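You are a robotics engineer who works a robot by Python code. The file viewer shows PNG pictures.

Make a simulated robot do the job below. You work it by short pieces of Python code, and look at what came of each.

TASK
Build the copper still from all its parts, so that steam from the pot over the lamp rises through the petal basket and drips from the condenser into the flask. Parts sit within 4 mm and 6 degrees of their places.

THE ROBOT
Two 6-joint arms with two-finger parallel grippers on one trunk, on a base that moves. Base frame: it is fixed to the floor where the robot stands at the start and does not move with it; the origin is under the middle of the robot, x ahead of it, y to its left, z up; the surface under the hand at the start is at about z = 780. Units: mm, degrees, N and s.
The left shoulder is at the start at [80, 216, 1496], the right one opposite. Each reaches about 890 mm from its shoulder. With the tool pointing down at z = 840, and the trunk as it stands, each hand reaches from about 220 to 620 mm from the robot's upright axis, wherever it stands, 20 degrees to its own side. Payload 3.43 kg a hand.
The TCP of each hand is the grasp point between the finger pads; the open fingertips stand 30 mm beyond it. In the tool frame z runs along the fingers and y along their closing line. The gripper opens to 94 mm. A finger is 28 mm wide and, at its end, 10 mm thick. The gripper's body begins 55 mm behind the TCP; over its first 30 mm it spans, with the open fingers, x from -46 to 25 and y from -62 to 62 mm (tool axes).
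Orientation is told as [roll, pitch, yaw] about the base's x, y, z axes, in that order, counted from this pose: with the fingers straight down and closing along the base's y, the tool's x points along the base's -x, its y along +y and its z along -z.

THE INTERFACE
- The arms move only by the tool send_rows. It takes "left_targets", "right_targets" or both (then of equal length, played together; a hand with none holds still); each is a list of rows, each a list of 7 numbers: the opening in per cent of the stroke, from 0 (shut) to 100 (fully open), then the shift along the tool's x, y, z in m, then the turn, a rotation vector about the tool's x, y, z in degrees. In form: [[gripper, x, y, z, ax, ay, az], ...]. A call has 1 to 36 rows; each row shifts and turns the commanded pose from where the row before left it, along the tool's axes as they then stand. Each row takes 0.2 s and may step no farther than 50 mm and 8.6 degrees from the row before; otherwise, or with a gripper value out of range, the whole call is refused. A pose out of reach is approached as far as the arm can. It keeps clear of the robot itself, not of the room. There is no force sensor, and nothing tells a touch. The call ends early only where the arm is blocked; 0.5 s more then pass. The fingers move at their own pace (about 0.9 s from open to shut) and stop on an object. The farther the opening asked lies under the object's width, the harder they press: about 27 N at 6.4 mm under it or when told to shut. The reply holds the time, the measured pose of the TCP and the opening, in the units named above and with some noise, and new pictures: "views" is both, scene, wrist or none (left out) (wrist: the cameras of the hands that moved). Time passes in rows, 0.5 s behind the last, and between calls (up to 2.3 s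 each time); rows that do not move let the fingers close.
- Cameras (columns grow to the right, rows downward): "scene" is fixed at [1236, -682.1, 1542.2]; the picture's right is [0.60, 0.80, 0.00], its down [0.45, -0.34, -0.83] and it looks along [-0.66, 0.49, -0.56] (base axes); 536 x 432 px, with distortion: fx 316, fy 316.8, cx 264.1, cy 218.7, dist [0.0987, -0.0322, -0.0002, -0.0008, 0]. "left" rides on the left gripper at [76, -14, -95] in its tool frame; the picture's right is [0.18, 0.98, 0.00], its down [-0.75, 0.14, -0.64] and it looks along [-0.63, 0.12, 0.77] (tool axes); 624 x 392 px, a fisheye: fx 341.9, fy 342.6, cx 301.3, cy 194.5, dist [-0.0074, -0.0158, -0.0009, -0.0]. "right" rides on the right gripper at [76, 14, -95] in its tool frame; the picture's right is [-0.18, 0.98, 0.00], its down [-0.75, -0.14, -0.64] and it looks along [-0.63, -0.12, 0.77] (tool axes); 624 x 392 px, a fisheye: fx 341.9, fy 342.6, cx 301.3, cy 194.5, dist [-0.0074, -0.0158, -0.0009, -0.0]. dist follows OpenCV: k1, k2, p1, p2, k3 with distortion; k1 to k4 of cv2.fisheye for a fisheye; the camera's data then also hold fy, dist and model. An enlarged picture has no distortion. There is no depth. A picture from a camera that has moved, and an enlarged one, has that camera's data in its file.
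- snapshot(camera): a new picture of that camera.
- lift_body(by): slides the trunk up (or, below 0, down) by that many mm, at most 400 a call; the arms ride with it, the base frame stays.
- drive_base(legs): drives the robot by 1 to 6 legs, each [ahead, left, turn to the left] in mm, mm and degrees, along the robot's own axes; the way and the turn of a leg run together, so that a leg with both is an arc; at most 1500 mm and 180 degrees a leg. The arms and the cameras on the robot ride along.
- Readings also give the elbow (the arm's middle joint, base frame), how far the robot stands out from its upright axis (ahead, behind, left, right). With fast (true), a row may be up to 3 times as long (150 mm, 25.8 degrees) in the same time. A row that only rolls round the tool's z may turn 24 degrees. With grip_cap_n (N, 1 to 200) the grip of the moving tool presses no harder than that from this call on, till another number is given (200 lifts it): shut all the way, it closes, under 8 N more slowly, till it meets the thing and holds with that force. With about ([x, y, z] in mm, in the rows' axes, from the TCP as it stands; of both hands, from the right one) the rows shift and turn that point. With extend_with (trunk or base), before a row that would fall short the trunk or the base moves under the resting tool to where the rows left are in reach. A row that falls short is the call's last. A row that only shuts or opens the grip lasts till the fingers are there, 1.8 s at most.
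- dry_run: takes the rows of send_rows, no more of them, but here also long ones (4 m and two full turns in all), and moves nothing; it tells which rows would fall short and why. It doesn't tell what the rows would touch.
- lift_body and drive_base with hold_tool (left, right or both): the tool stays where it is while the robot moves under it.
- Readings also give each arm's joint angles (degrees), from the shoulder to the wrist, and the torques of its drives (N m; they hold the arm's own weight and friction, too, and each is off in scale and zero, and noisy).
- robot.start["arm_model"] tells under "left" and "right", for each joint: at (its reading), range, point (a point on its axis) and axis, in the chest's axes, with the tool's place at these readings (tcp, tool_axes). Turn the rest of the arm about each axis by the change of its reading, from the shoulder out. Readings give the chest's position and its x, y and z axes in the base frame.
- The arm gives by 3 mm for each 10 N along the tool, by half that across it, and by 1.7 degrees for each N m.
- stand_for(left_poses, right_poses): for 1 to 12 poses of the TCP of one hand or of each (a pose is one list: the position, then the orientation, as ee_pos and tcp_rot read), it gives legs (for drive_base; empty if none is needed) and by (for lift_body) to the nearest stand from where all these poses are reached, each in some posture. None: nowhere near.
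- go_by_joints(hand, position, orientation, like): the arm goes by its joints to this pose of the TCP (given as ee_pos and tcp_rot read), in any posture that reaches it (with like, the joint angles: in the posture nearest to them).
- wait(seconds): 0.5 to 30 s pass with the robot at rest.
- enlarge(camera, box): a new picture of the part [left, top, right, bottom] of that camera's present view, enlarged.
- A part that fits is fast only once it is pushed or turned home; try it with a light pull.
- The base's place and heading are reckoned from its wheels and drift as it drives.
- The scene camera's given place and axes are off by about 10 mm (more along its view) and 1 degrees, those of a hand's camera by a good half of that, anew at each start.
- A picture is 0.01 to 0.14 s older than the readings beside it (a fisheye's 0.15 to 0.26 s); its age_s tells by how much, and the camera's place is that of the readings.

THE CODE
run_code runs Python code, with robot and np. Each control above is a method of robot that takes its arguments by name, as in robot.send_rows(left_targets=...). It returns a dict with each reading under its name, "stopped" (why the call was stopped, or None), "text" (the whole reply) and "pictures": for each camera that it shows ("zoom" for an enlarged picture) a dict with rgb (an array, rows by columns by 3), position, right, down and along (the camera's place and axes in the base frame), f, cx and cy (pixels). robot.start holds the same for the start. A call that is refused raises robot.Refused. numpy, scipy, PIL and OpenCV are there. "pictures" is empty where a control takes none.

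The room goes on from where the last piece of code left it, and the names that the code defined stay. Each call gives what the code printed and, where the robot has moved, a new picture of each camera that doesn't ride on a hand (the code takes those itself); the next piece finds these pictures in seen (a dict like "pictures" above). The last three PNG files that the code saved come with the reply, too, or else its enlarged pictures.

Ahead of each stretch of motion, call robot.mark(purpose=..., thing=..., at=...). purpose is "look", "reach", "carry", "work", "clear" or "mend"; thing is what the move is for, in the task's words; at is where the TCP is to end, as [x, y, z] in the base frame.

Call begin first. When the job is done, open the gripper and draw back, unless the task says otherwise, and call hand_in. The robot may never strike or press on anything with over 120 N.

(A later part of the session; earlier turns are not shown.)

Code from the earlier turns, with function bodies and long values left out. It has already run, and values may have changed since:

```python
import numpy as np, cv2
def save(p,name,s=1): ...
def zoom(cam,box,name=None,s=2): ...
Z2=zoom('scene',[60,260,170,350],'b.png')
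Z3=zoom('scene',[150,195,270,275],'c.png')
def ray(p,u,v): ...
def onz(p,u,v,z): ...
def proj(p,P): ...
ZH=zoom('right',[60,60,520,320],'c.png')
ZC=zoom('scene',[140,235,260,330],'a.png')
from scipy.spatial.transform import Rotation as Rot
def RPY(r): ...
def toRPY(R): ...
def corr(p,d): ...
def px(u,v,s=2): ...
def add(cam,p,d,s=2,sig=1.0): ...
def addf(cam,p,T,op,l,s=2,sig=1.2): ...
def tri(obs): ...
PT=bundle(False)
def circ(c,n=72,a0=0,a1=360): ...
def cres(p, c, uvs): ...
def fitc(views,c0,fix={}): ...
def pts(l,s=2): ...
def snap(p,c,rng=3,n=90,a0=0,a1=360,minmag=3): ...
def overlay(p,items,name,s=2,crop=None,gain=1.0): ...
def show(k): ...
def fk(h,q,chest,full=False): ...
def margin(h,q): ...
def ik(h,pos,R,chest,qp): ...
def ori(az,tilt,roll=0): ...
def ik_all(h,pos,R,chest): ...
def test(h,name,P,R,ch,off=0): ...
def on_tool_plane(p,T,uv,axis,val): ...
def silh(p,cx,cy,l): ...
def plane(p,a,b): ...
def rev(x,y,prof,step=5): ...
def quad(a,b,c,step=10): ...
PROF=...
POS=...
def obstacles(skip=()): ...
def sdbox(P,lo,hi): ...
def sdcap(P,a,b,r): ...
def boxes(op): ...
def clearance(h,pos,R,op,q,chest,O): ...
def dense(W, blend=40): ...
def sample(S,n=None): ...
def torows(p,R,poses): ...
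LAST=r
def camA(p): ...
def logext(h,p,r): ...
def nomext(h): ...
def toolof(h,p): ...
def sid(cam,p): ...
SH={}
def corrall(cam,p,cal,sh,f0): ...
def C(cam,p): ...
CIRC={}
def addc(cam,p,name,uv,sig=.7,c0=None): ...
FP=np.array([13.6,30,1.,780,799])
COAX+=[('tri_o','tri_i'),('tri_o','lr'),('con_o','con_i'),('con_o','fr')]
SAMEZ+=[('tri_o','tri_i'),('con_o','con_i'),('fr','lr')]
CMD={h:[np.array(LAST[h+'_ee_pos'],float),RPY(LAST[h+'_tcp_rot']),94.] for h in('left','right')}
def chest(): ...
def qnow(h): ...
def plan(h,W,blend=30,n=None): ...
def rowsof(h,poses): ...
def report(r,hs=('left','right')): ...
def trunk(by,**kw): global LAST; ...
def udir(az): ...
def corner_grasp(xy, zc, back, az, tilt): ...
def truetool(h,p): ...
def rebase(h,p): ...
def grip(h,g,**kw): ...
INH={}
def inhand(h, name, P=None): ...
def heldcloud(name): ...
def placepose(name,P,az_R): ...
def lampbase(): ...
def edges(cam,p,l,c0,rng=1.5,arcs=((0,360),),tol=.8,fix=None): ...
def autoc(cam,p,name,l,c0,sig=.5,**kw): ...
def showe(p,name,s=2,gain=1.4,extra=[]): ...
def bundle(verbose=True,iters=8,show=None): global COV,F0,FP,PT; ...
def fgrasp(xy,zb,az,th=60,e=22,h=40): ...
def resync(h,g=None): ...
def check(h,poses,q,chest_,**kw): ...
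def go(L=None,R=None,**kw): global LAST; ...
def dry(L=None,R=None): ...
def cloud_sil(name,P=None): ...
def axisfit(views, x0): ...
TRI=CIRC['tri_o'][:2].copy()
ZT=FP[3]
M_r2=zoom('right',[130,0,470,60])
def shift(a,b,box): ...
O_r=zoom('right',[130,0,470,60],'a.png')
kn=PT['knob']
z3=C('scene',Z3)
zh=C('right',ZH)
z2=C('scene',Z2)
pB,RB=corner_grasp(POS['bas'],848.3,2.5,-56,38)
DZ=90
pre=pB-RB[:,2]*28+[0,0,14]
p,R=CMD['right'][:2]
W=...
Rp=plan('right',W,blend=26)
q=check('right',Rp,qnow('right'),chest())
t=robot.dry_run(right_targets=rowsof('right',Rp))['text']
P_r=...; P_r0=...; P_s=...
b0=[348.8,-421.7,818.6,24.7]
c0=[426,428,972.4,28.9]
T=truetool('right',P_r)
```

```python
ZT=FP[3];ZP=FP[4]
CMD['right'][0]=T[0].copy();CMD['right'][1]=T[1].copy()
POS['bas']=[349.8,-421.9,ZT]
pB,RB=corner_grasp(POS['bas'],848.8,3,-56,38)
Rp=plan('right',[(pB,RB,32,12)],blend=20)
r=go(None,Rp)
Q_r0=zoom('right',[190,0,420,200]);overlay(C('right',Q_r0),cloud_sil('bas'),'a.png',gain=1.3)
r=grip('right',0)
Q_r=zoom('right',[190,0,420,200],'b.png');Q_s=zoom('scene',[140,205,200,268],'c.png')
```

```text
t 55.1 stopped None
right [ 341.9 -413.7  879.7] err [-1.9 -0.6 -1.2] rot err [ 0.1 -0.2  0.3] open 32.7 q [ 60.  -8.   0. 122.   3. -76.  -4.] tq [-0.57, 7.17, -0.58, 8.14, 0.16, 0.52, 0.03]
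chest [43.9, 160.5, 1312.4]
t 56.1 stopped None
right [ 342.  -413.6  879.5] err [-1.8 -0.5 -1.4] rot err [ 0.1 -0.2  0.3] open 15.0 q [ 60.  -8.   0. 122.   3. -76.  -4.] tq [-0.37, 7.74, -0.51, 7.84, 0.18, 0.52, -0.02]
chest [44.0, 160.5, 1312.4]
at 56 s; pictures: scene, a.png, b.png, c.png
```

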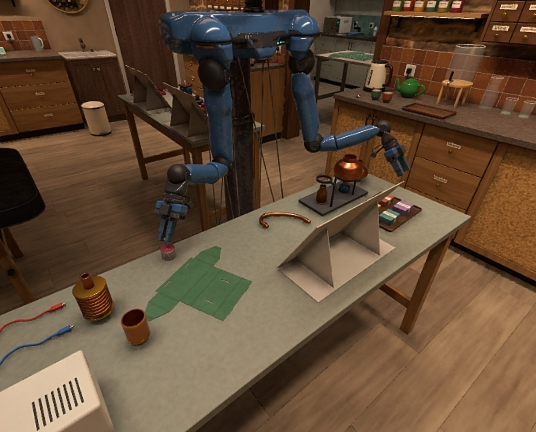

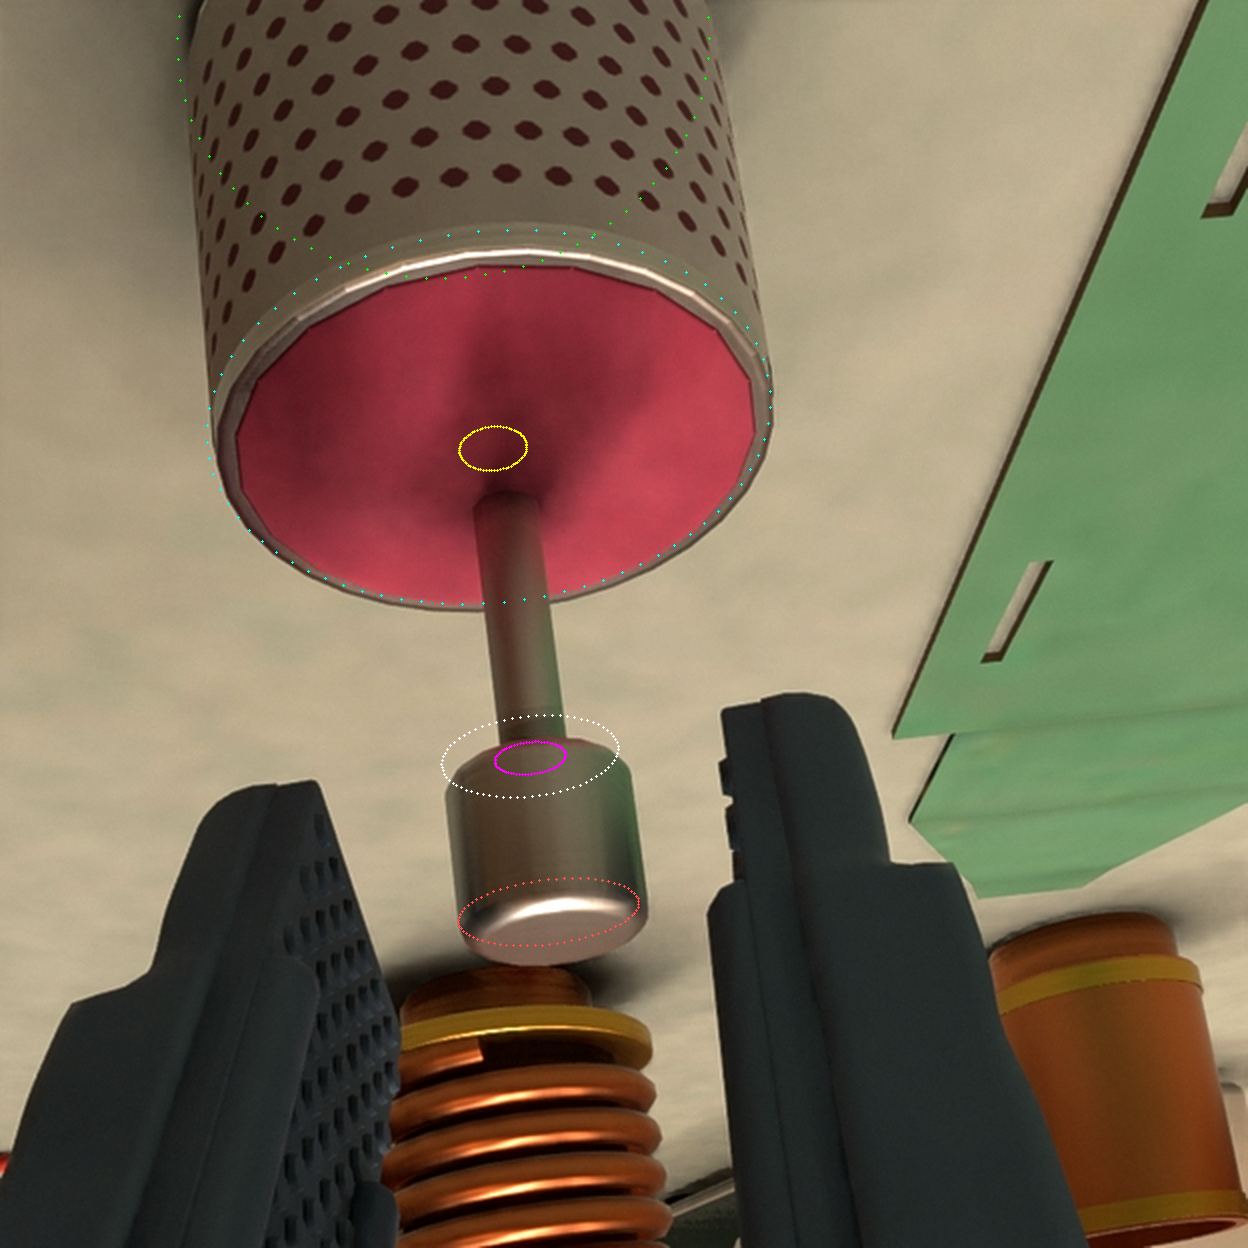

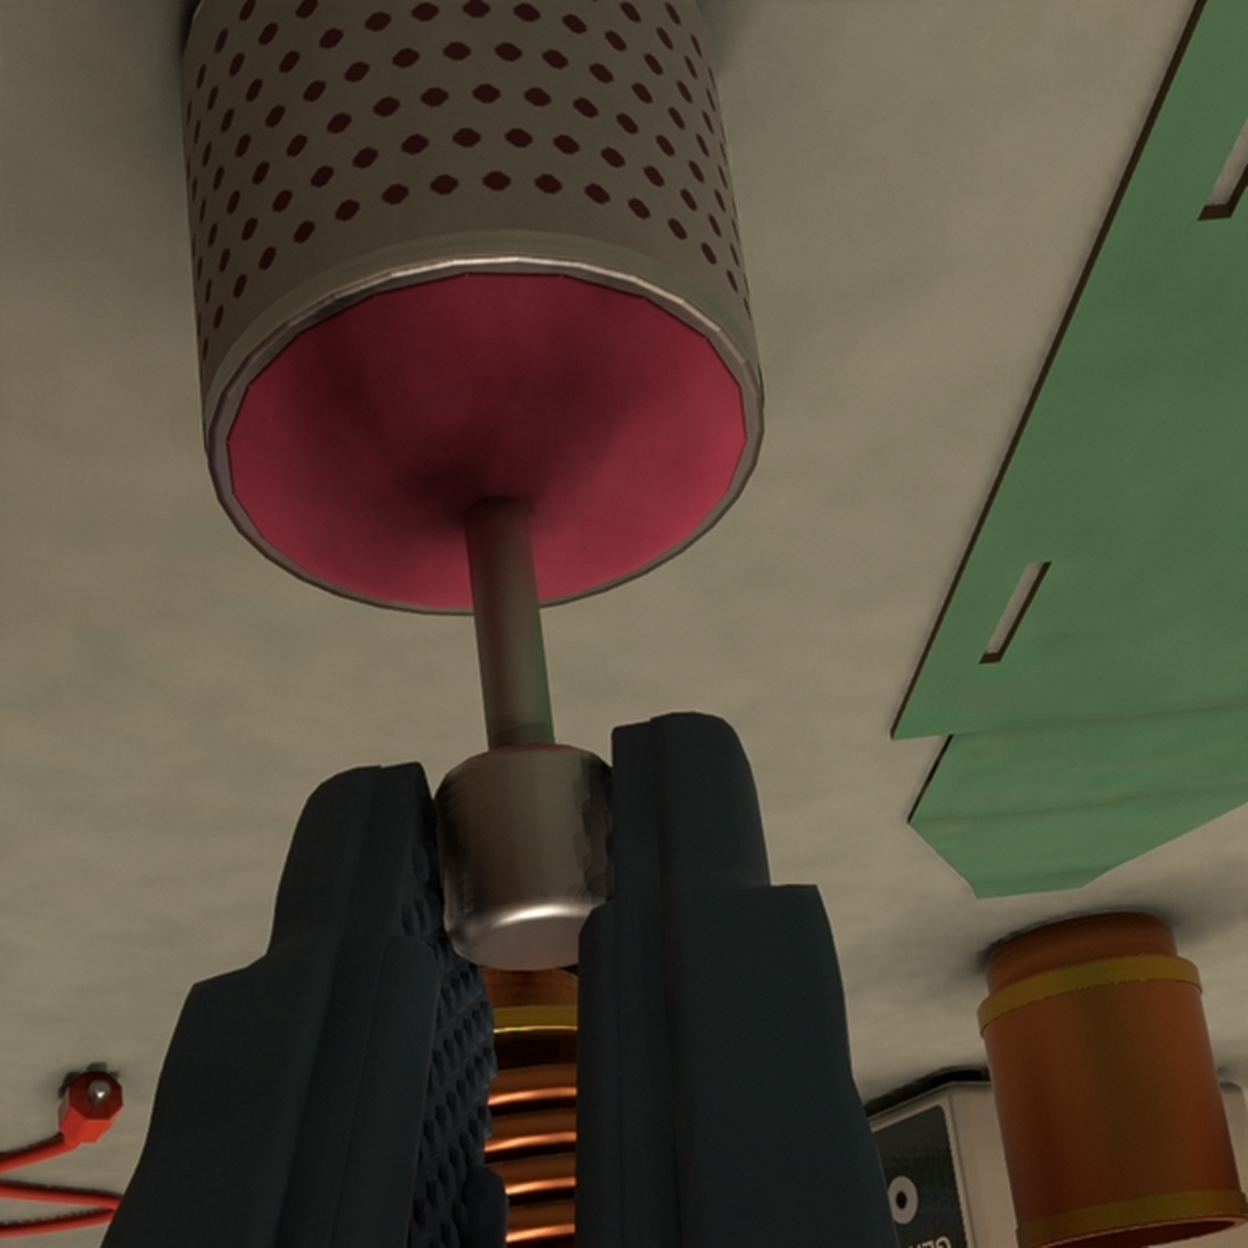

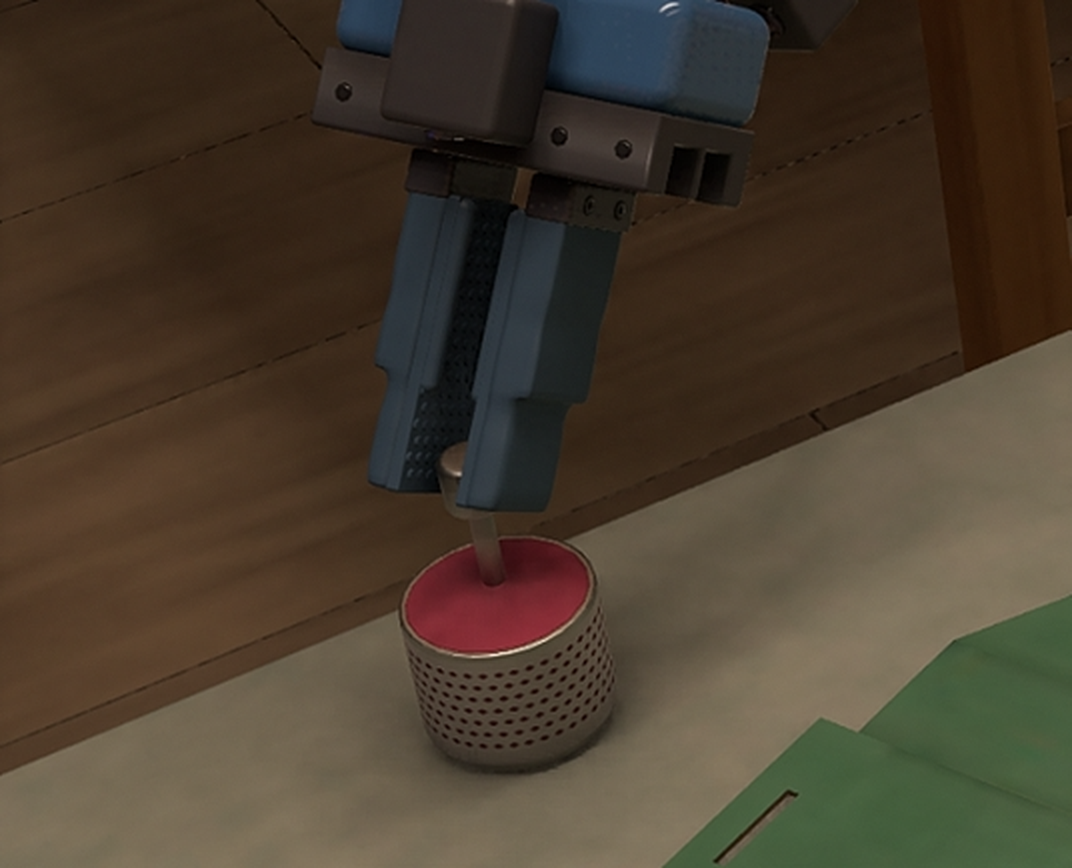

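```python
t_,Rr=inhand('right','bas');INH['bas']=(t_*[1,0,1],Rr);hc=heldcloud('bas')
RC=ori(-49,38);pC=placepose('bas',[*POS['col'][:2],861+10],RC);p=CMD['right'][0]
Rp=plan('right',[(p+[8,-6,45],RB,0,20),(pC+[-45,38,26],RC,0,38),(pC+[0,0,18],RC,0,20),(pC,RC,0,10)],blend=24)
q=check('right',Rp,qnow('right'),chest(),skip=['bas'],held=(15,hc))
check('right',[(pC-[0,0,79],RC,20)],q,chest(),skip=['bas'])
t=robot.dry_run(right_targets=rowsof('right',Rp+[(pC-[0,0,85],RC,0)]))['text'];print(t)
if t.startswith('every row'):
    robot.mark(purpose='carry',thing='petal basket',at=(pC-[0,0,78]).round().tolist())
    r=go(None,Rp)
    R_r=zoom('right',[160,0,440,40]);R_s=zoom('scene',[95,275,170,352])
    b_=CMD['right'][0]+CMD['right'][1]@INH['bas'][0]
    its=[[*POS['col'][:2],861,29.5],[*POS['col'][:2],861,26.2],[*b_,24.4],[*b_[:2],b_[2]+40,24.4]]
    overlay(C('right',R_r),its,'a.png',gain=1.5);overlay(C('scene',R_s),its,'b.png',gain=1.5)
```

```text
right 16 rows; joint margin 22 (2, array([ 58.,  -3.,   0., 125.,   2., -84.,  -2.])) max step 8 end q [ 49.  47.   0.  58.   0. -66.  -0.] 
    {'held-col': (10.3, '', 15)}
    mast dist (222, 0, 'upper')
right 1 rows; joint margin 42 (0, array([ 49.,  47.,   0.,  44.,   0., -52.,  -0.])) max step 14 end q [ 49.  47.   0.  44.   0. -52.  -0.] 
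    {'col': (5.9, 'tip-', 0)}
    mast dist (230, 0, 'upper')
every row is in reach
t 60.4 stopped None
right [ 601.5 -610.2  972.4] err [-0.7 -0.3 -0.5] rot err [ 0.4  0.  -0. ] open 15.0 q [ 49.  46.   0.  58.   0. -67.  -0.] tq [-0.85, 25.36, -0.52, 8.1, 0.09, 0.56, 0.01]
chest [44.1, 160.3, 1312.4]
at 60 s; pictures: scene, a.png, b.png
```

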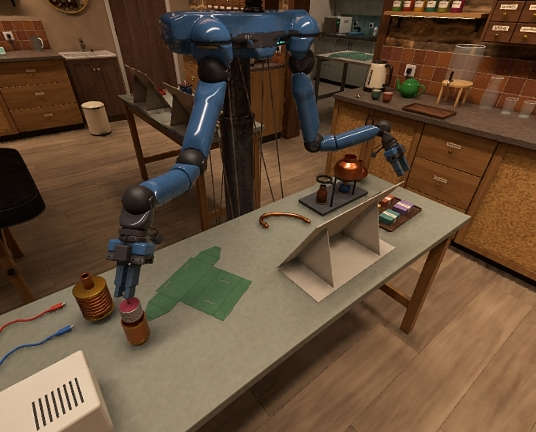

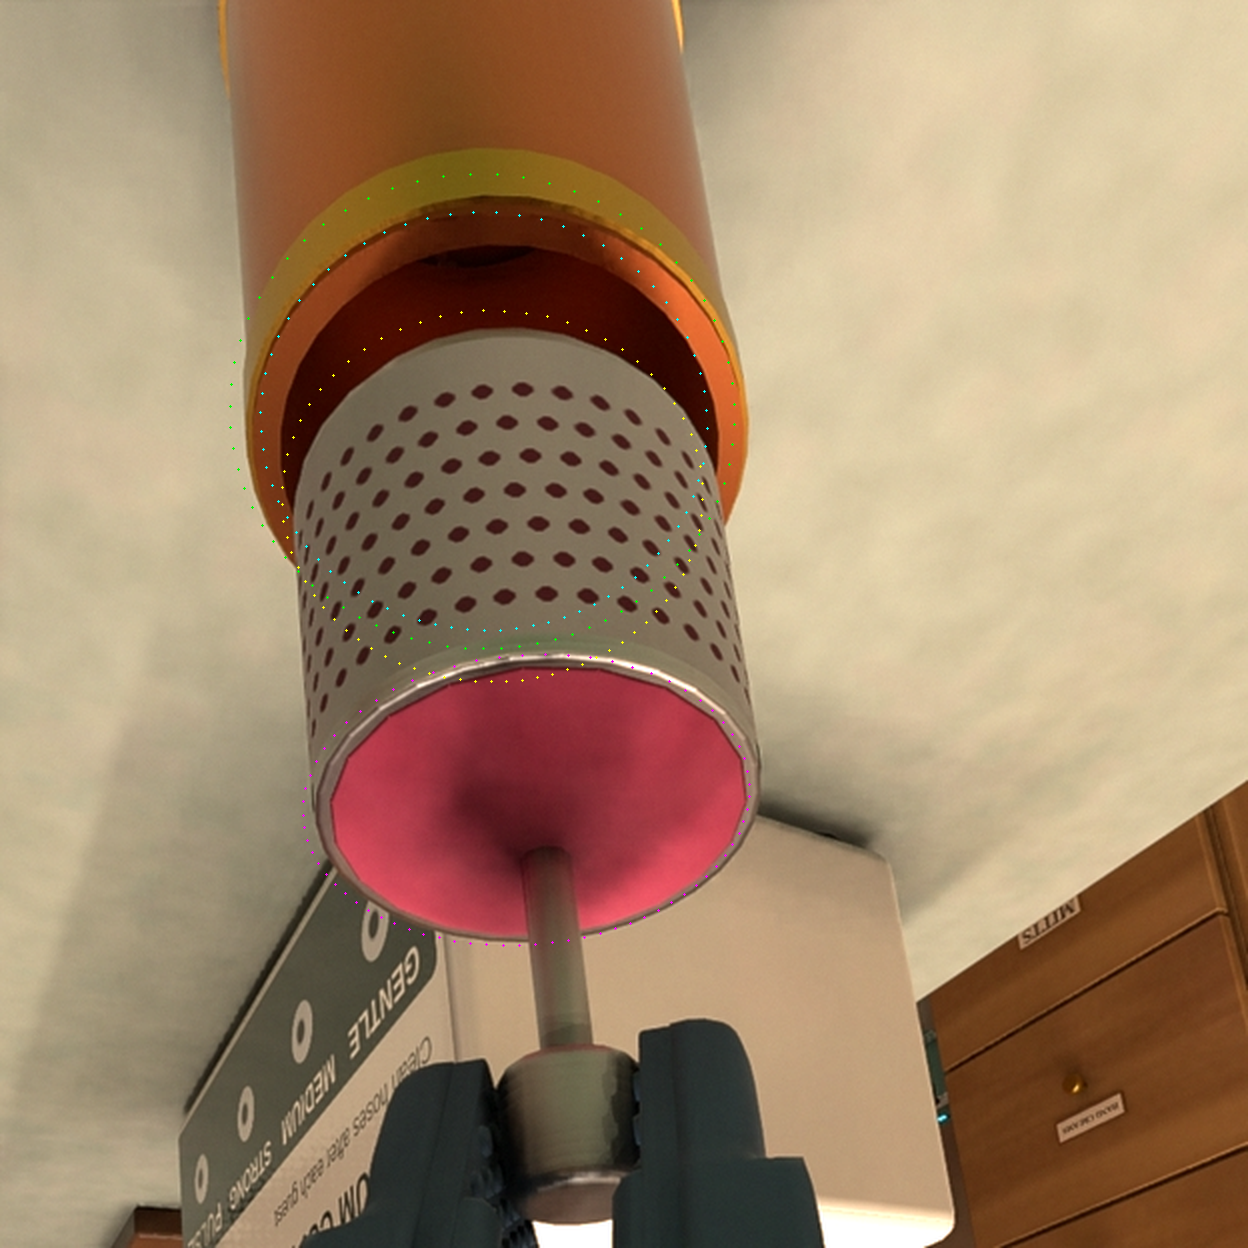

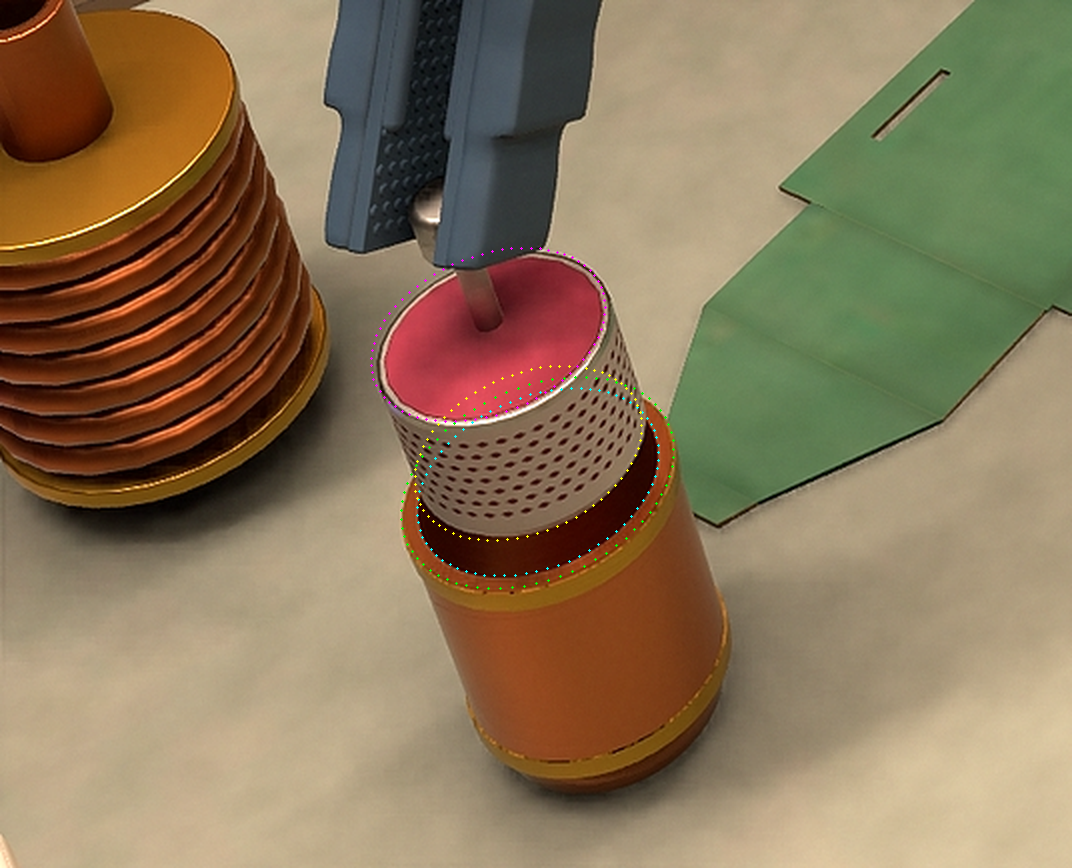

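```python
c0=[609.2,-618,861,26.2]
autoc('scene',Z2,'col_i',[(595,585),(727,479),(801,530),(670,638)],c0,sig=.5)
autoc('scene',Z2,'col_o',[(583,585),(730,471),(815,530),(670,651)],c0,sig=.5,arcs=((90,270),))
autoc('right',R_r,'col_i',[(281,440),(340,305),(490,245),(640,290),(719,440)],c0,sig=.7,arcs=((20,240),))
autoc('right',R_r,'col_o',[(248,450),(270,525),(748,430),(735,505),(490,197)],c0,sig=1,arcs=((10,50),(215,255)))
c1=[609.2,-618,911,24.4]
autoc('right',R_r,'hb_top',[(314,800),(400,920),(540,941),(700,880),(761,770)],c1,sig=.7,arcs=((-130,35),))
autoc('scene',R_s,'hb_top',[(377,365),(420,285),(570,255),(610,305),(460,426)],c1,sig=.5,arcs=((60,110),(210,290)),rng=1)
c2=[609.2,-618,871,24.4]
autoc('right',R_r,'hb_bot',[(305,470),(380,365),(510,328),(640,370),(705,450)],c2,sig=.7,arcs=((55,205),))
autoc('scene',R_s,'hb_bot',[(425,505),(490,537),(570,518),(635,455)],c2,sig=.5,arcs=((-70,60),))
COAX.append(('col_i','col_o'));SAMEZ.append(('col_i','col_o'))
bundle(False,show=['col_i','col_o','hb_top','hb_bot']);print(SH[sid('right',R_r)])
showe(R_r,'a.png');showe(R_s,'b.png')
ci=CIRC['col_i']
print('floor edge',fitc([(C('right',R_r),pts([(430,262),(470,267),(510,260),(528,252)]))],[*ci[:2],795,26],{0:ci[0],1:ci[1],3:ci[3]}))
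T=truetool('right',R_r);print(T[0],T[0]-CMD['right'][0],np.degrees(Rot.from_matrix(T[1]@CMD['right'][1].T).as_rotvec()))
```

```text
scene col_i [ 609.7 -618.2  861.    25.9] 60
scene col_o [ 610.4 -618.3  861.    29.5] 30
right col_i [ 612.2 -619.9  861.    26.3] 30
right col_o [ 611.3 -618.6  861.    29.9] 8
right hb_top [ 609.9 -616.8  911.    24.5] 20
scene hb_top [ 611.6 -617.5  911.    24.6] 12
right hb_bot [ 611.6 -619.2  871.    24.8] 25
scene hb_bot [ 609.3 -617.1  871.    23.9] 21
{'scene': array([-0.24,  1.1 ,  0.06, -0.07, -1.15, -6.59]), 'left': array([-0.97, -0.04,  0.24,  1.92, -3.86, -2.71]), 'right': array([-0.36,  0.29, -0.05,  4.2 ,  0.05,  7.53])} FP [ 13.7   30.14   0.88 779.21 798.39] F0 [ 0.27 -0.56  0.03]
big [(('scene', 'p2o'), 2.6), ('sh', 2.5)]
col_i [ 611.3 -618.2  863.2   25.8] [0.9 0.7 1.1 0.1]
col_o [ 611.4 -618.2  863.1   29.3] [0.9 0.7 1.1 0.1]
hb_bot [ 610.4 -617.1  873.4   24.2] [0.9 0.7 1.1 0.1]
hb_top [ 610.4 -617.2  910.5   24.6] [0.9 0.7 1.  0.1]
[-0.   0.   0.   0.1 -0.3  0.4]
floor edge (array([ 611.3, -618.2,  795.3,   25.8]), 0.359248711474882)
[ 603.2 -609.3  971.7] [ 1.   0.6 -1.2] [ 0.3  0.  -0. ]
at 60 s; pictures: a.png, b.png
```

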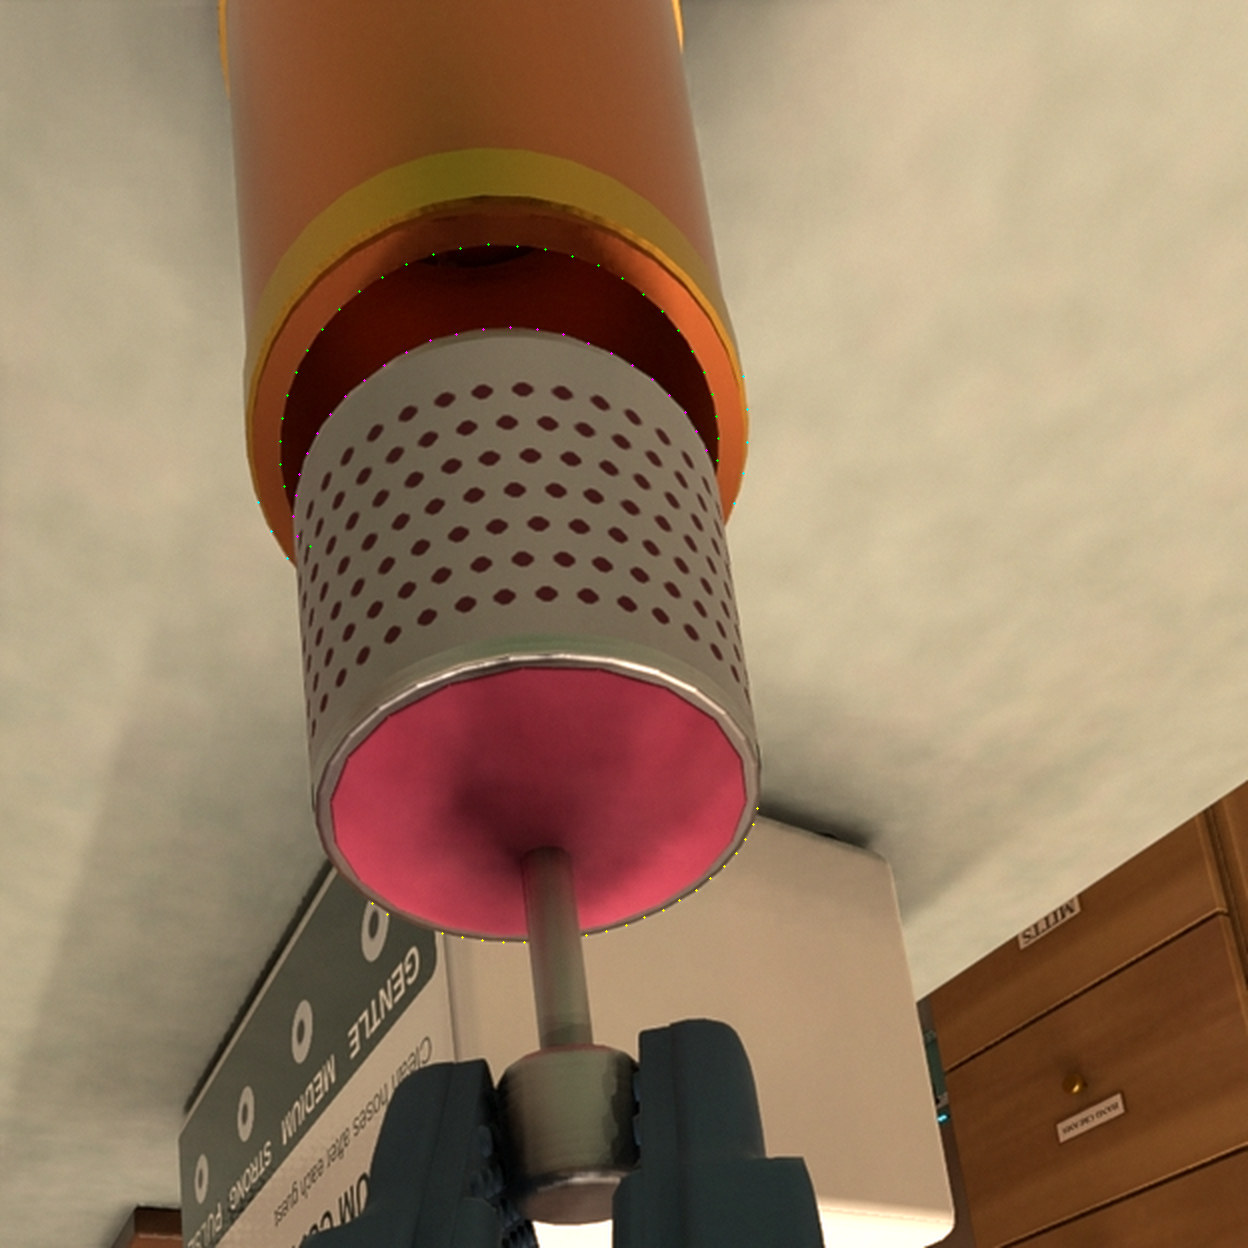

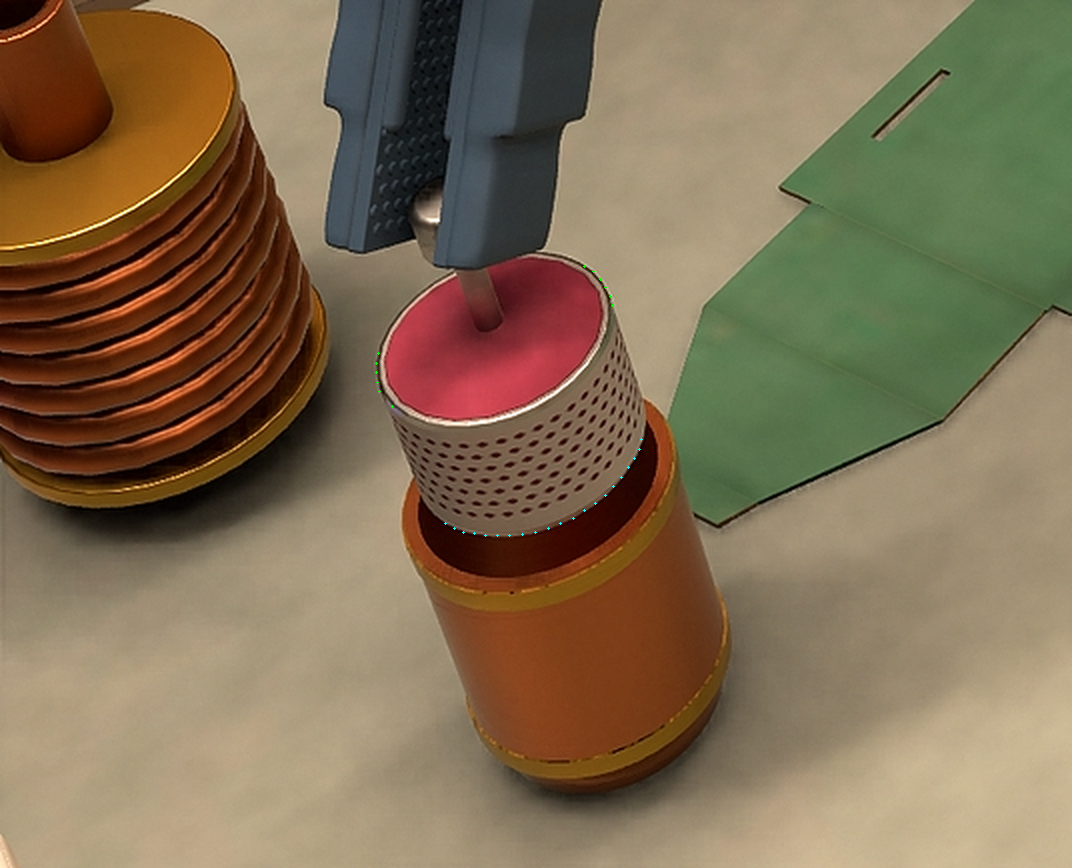

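```python
CMD['right'][0]=T[0].copy();p,R=CMD['right'][:2];d=np.array([0.9,-1.1,0])
tq0=np.array(LAST['right_joint torques'])
r=go(None,plan('right',[(p+d+[0,0,-4],R,0,4),(p+d+[0,0,-15],R,0,6)],blend=12))
S_r=zoom('right',[160,0,440,40],'a.png');S_s=zoom('scene',[95,275,170,352],'b.png')
print('basket in hand',shift(R_r,S_r,(330,680,740,930)),'column in scene',shift(R_s,S_s,(460,620,740,800)),'fingers',shift(R_s,S_s,(330,20,600,200)))
```

```text
t 61.7 stopped None
right [ 601.5 -609.9  957. ] err [-2.6  0.5  0.3] rot err [ 0.4  0.  -0. ] open 15.0 q [ 49.  46.   0.  56.   0. -64.  -0.] tq [-0.19, 25.44, -0.49, 8.18, 0.19, 0.65, -0.05]
chest [44.0, 160.3, 1312.4]
basket in hand (array([0. , 0.1]), 0.979) column in scene (array([ 0., -0.]), 0.999) fingers (array([ 6.2, 26.1]), 0.989)
at 62 s; pictures: scene, a.png, b.png
```

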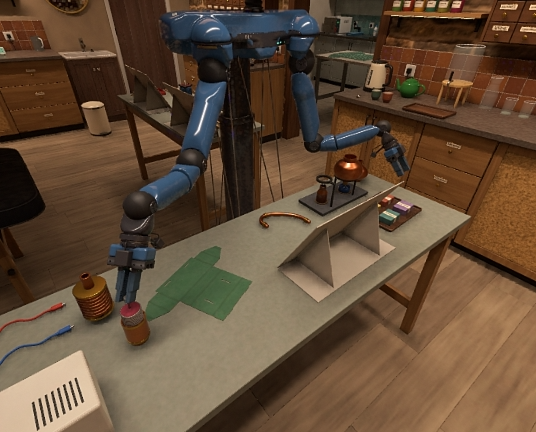

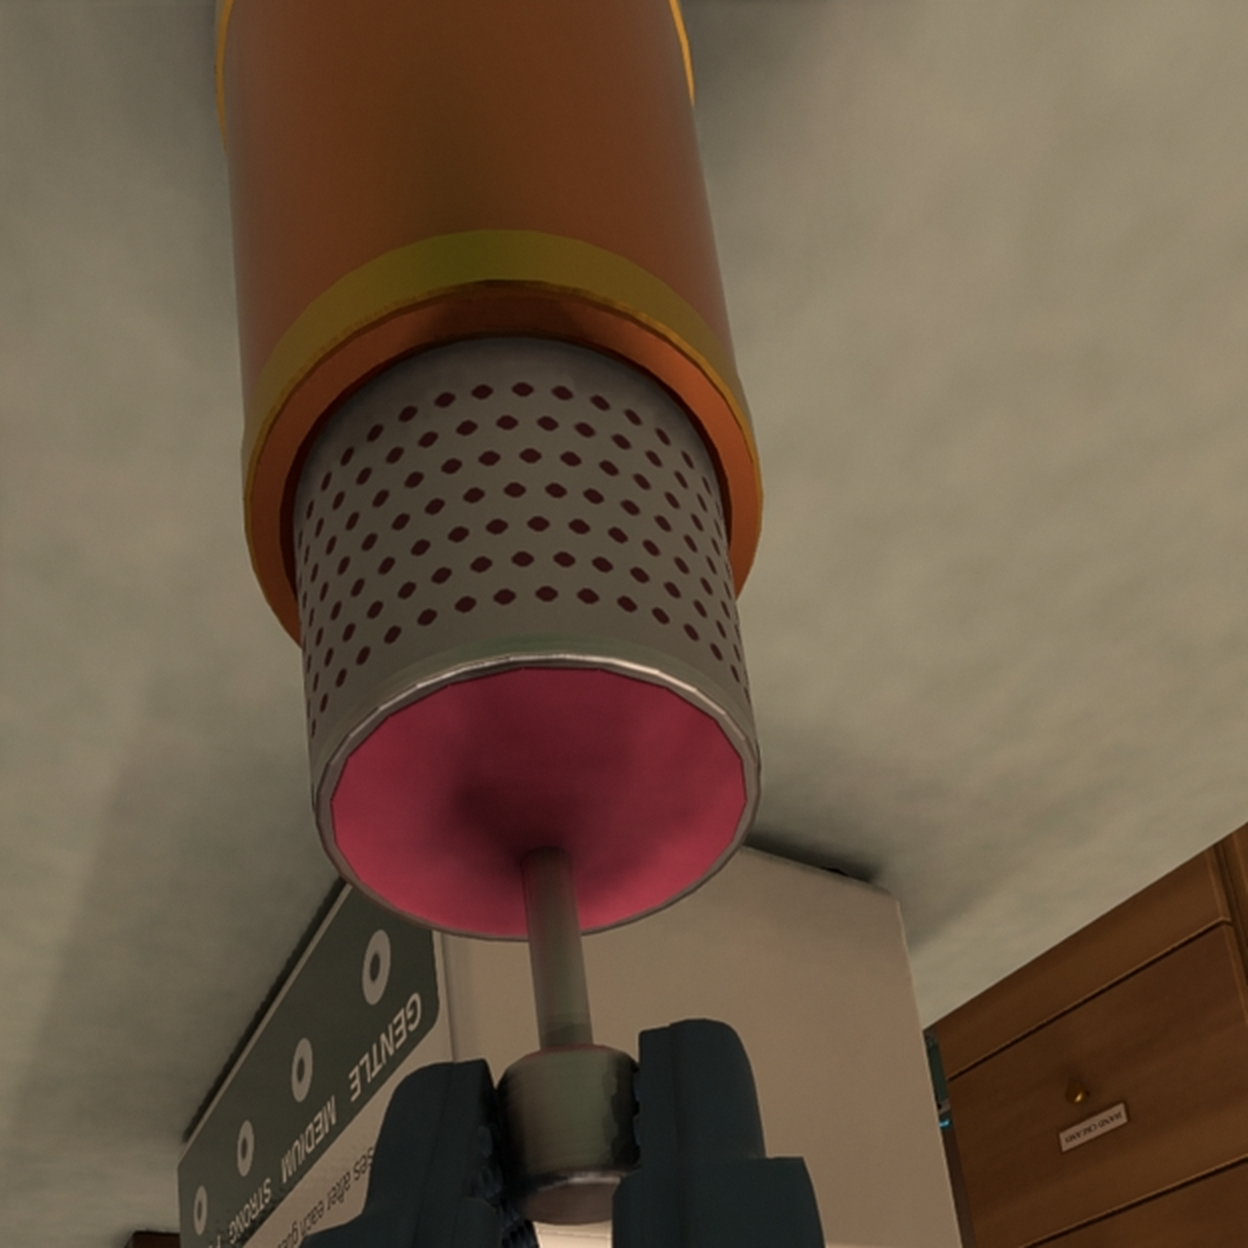

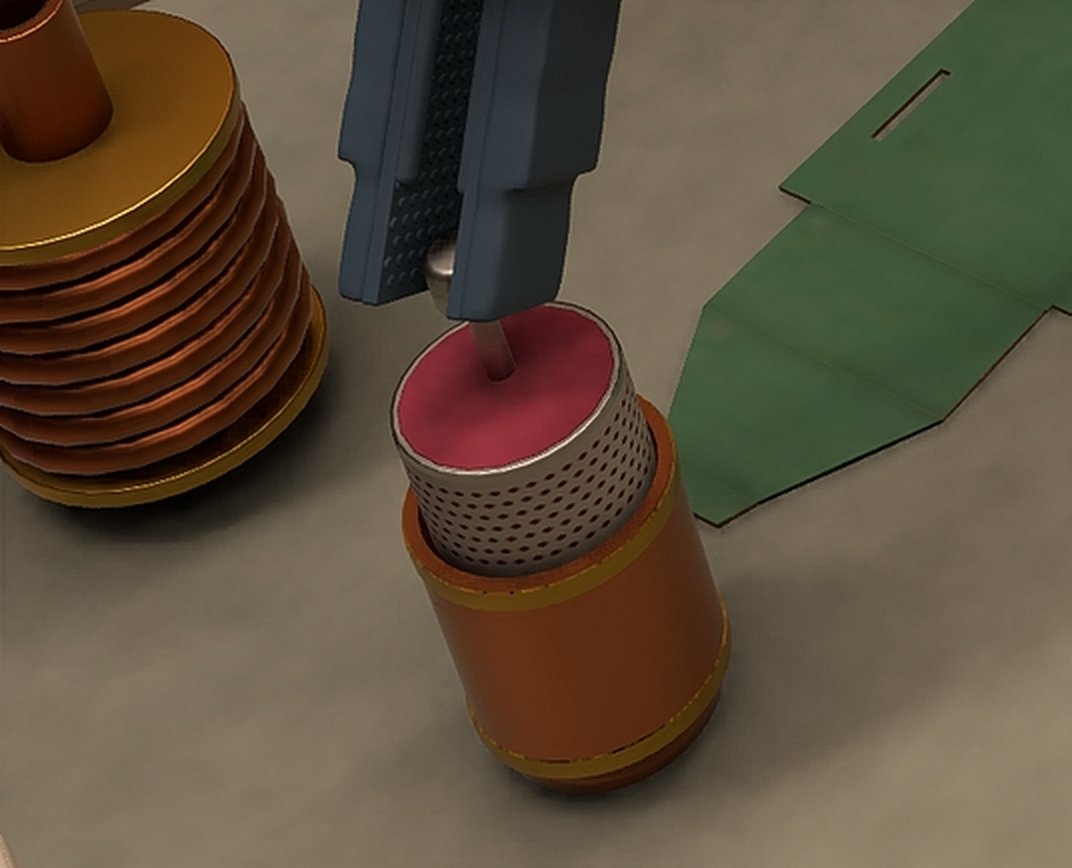

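```python
p,R=CMD['right'][:2]
r=go(None,plan('right',[(p+[0,0,-50],R,0,12),(p+[0,0,-61],R,0,5)],blend=14))
U_r=zoom('right',[160,0,440,40],'a.png');U_s=zoom('scene',[95,275,170,352],'b.png')
print('knob in hand',shift(R_r,U_r,(520,1060,620,1200)),'column in scene',shift(R_s,U_s,(460,620,740,800)))
```

```text
t 63.3 stopped None
right [ 602.  -610.   897.2] err [-2.1  0.4  1.5] rot err [ 0.3 -0.  -0. ] open 15.0 q [ 49.  47.   0.  44.   0. -53.  -0.] tq [-0.25, 24.68, -0.63, 8.58, 0.19, 0.51, -0.04]
chest [44.2, 160.2, 1312.4]
knob in hand (array([-0.6, -0. ]), 0.784) column in scene (array([ 0.1, -0. ]), 0.996)
at 63 s; pictures: scene, a.png, b.png
```

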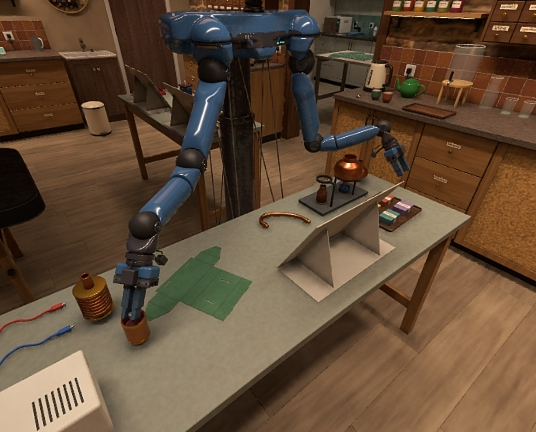

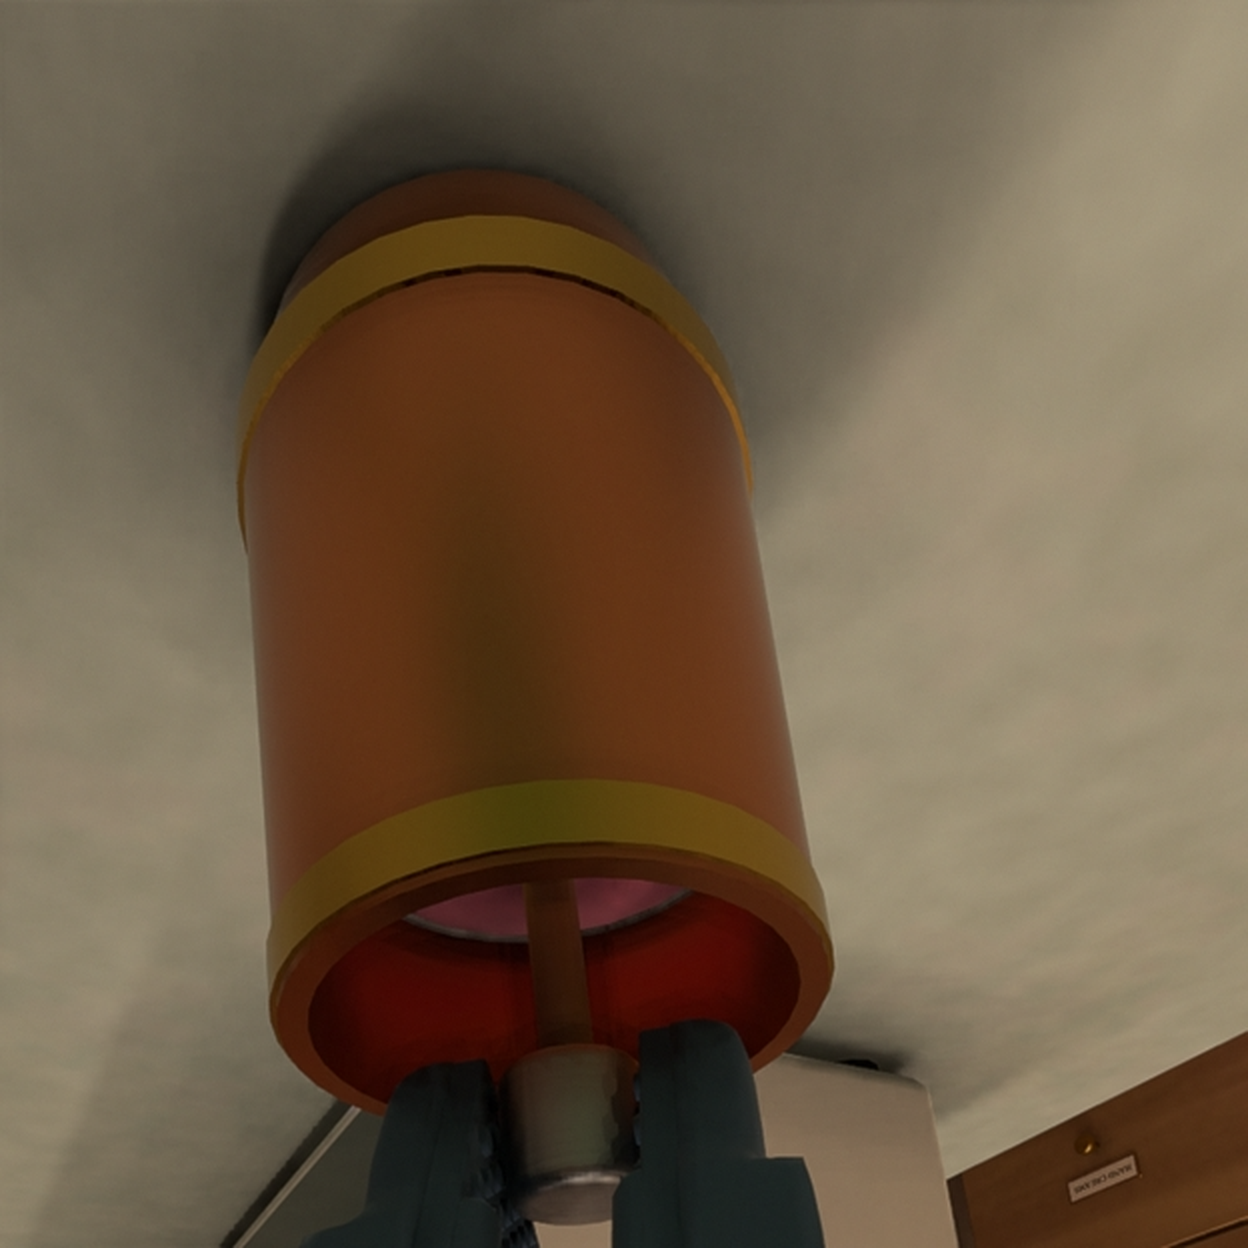

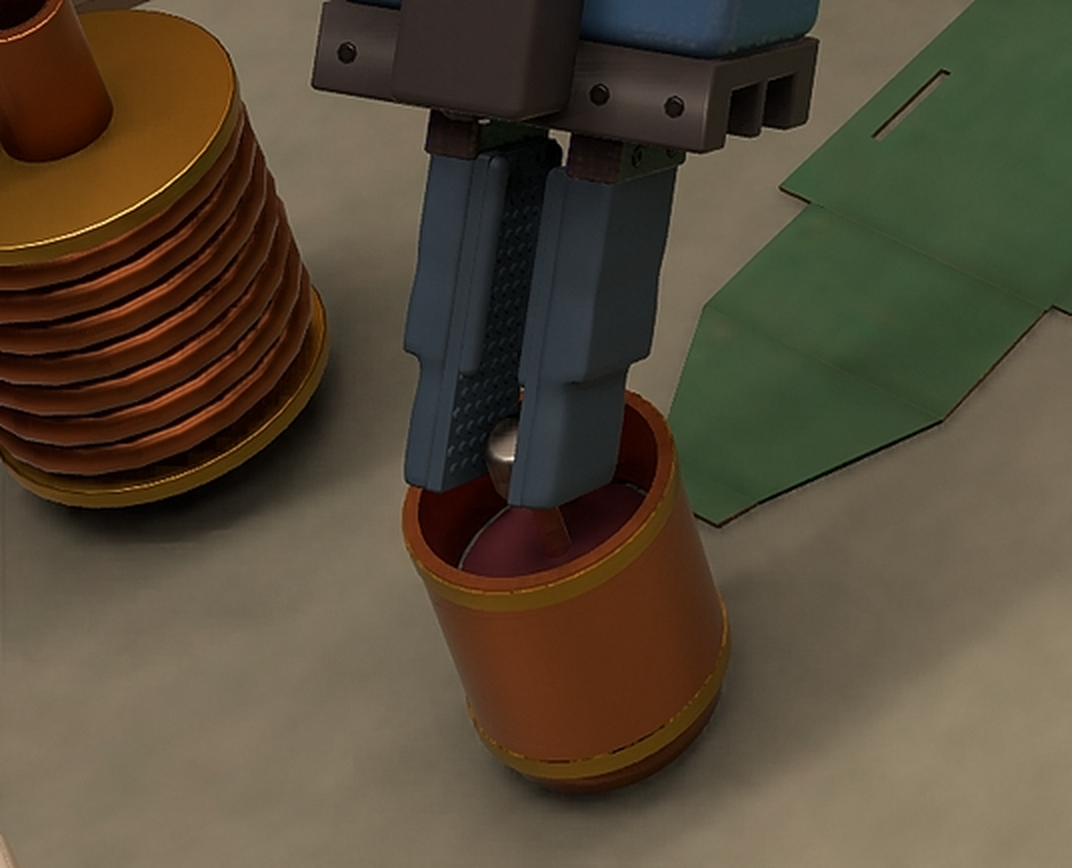

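```python
POS['col']=[*CIRC['col_i'][:2],CIRC['col_i'][2]-83];PROF['col']=[(25,0),(25,14),(29.7,14),(29.7,83),(26,83)]
POS['bas']=[*CIRC['col_i'][:2],795.3]
robot.mark(purpose='clear',thing='petal basket',at=CMD['right'][0].round().tolist())
p,R=CMD['right'][:2]
r=go(None,[(p+[0,0,-.7],R,0)]+[(p+[0,0,-.7],R,26)]*3)
V_r=zoom('right',[160,0,440,40],'a.png')
print('knob drop px',shift(U_r,V_r,(420,885,690,950)),V_r['f']/130)
```

```text
t 64.4 stopped None
right [ 602.1 -609.8  896.9] err [-2.   0.6  1.9] rot err [-0.1  0.2  0. ] open 25.5 q [ 49.  47.   0.  44.  -0. -53.  -0.] tq [-0.65, 23.97, -0.54, 8.09, 0.09, 0.52, -0.02]
chest [44.1, 160.4, 1312.4]
knob drop px (array([ 3.1, -0.7]), 0.425) 4.817692307692307
at 64 s; pictures: scene, a.png
```

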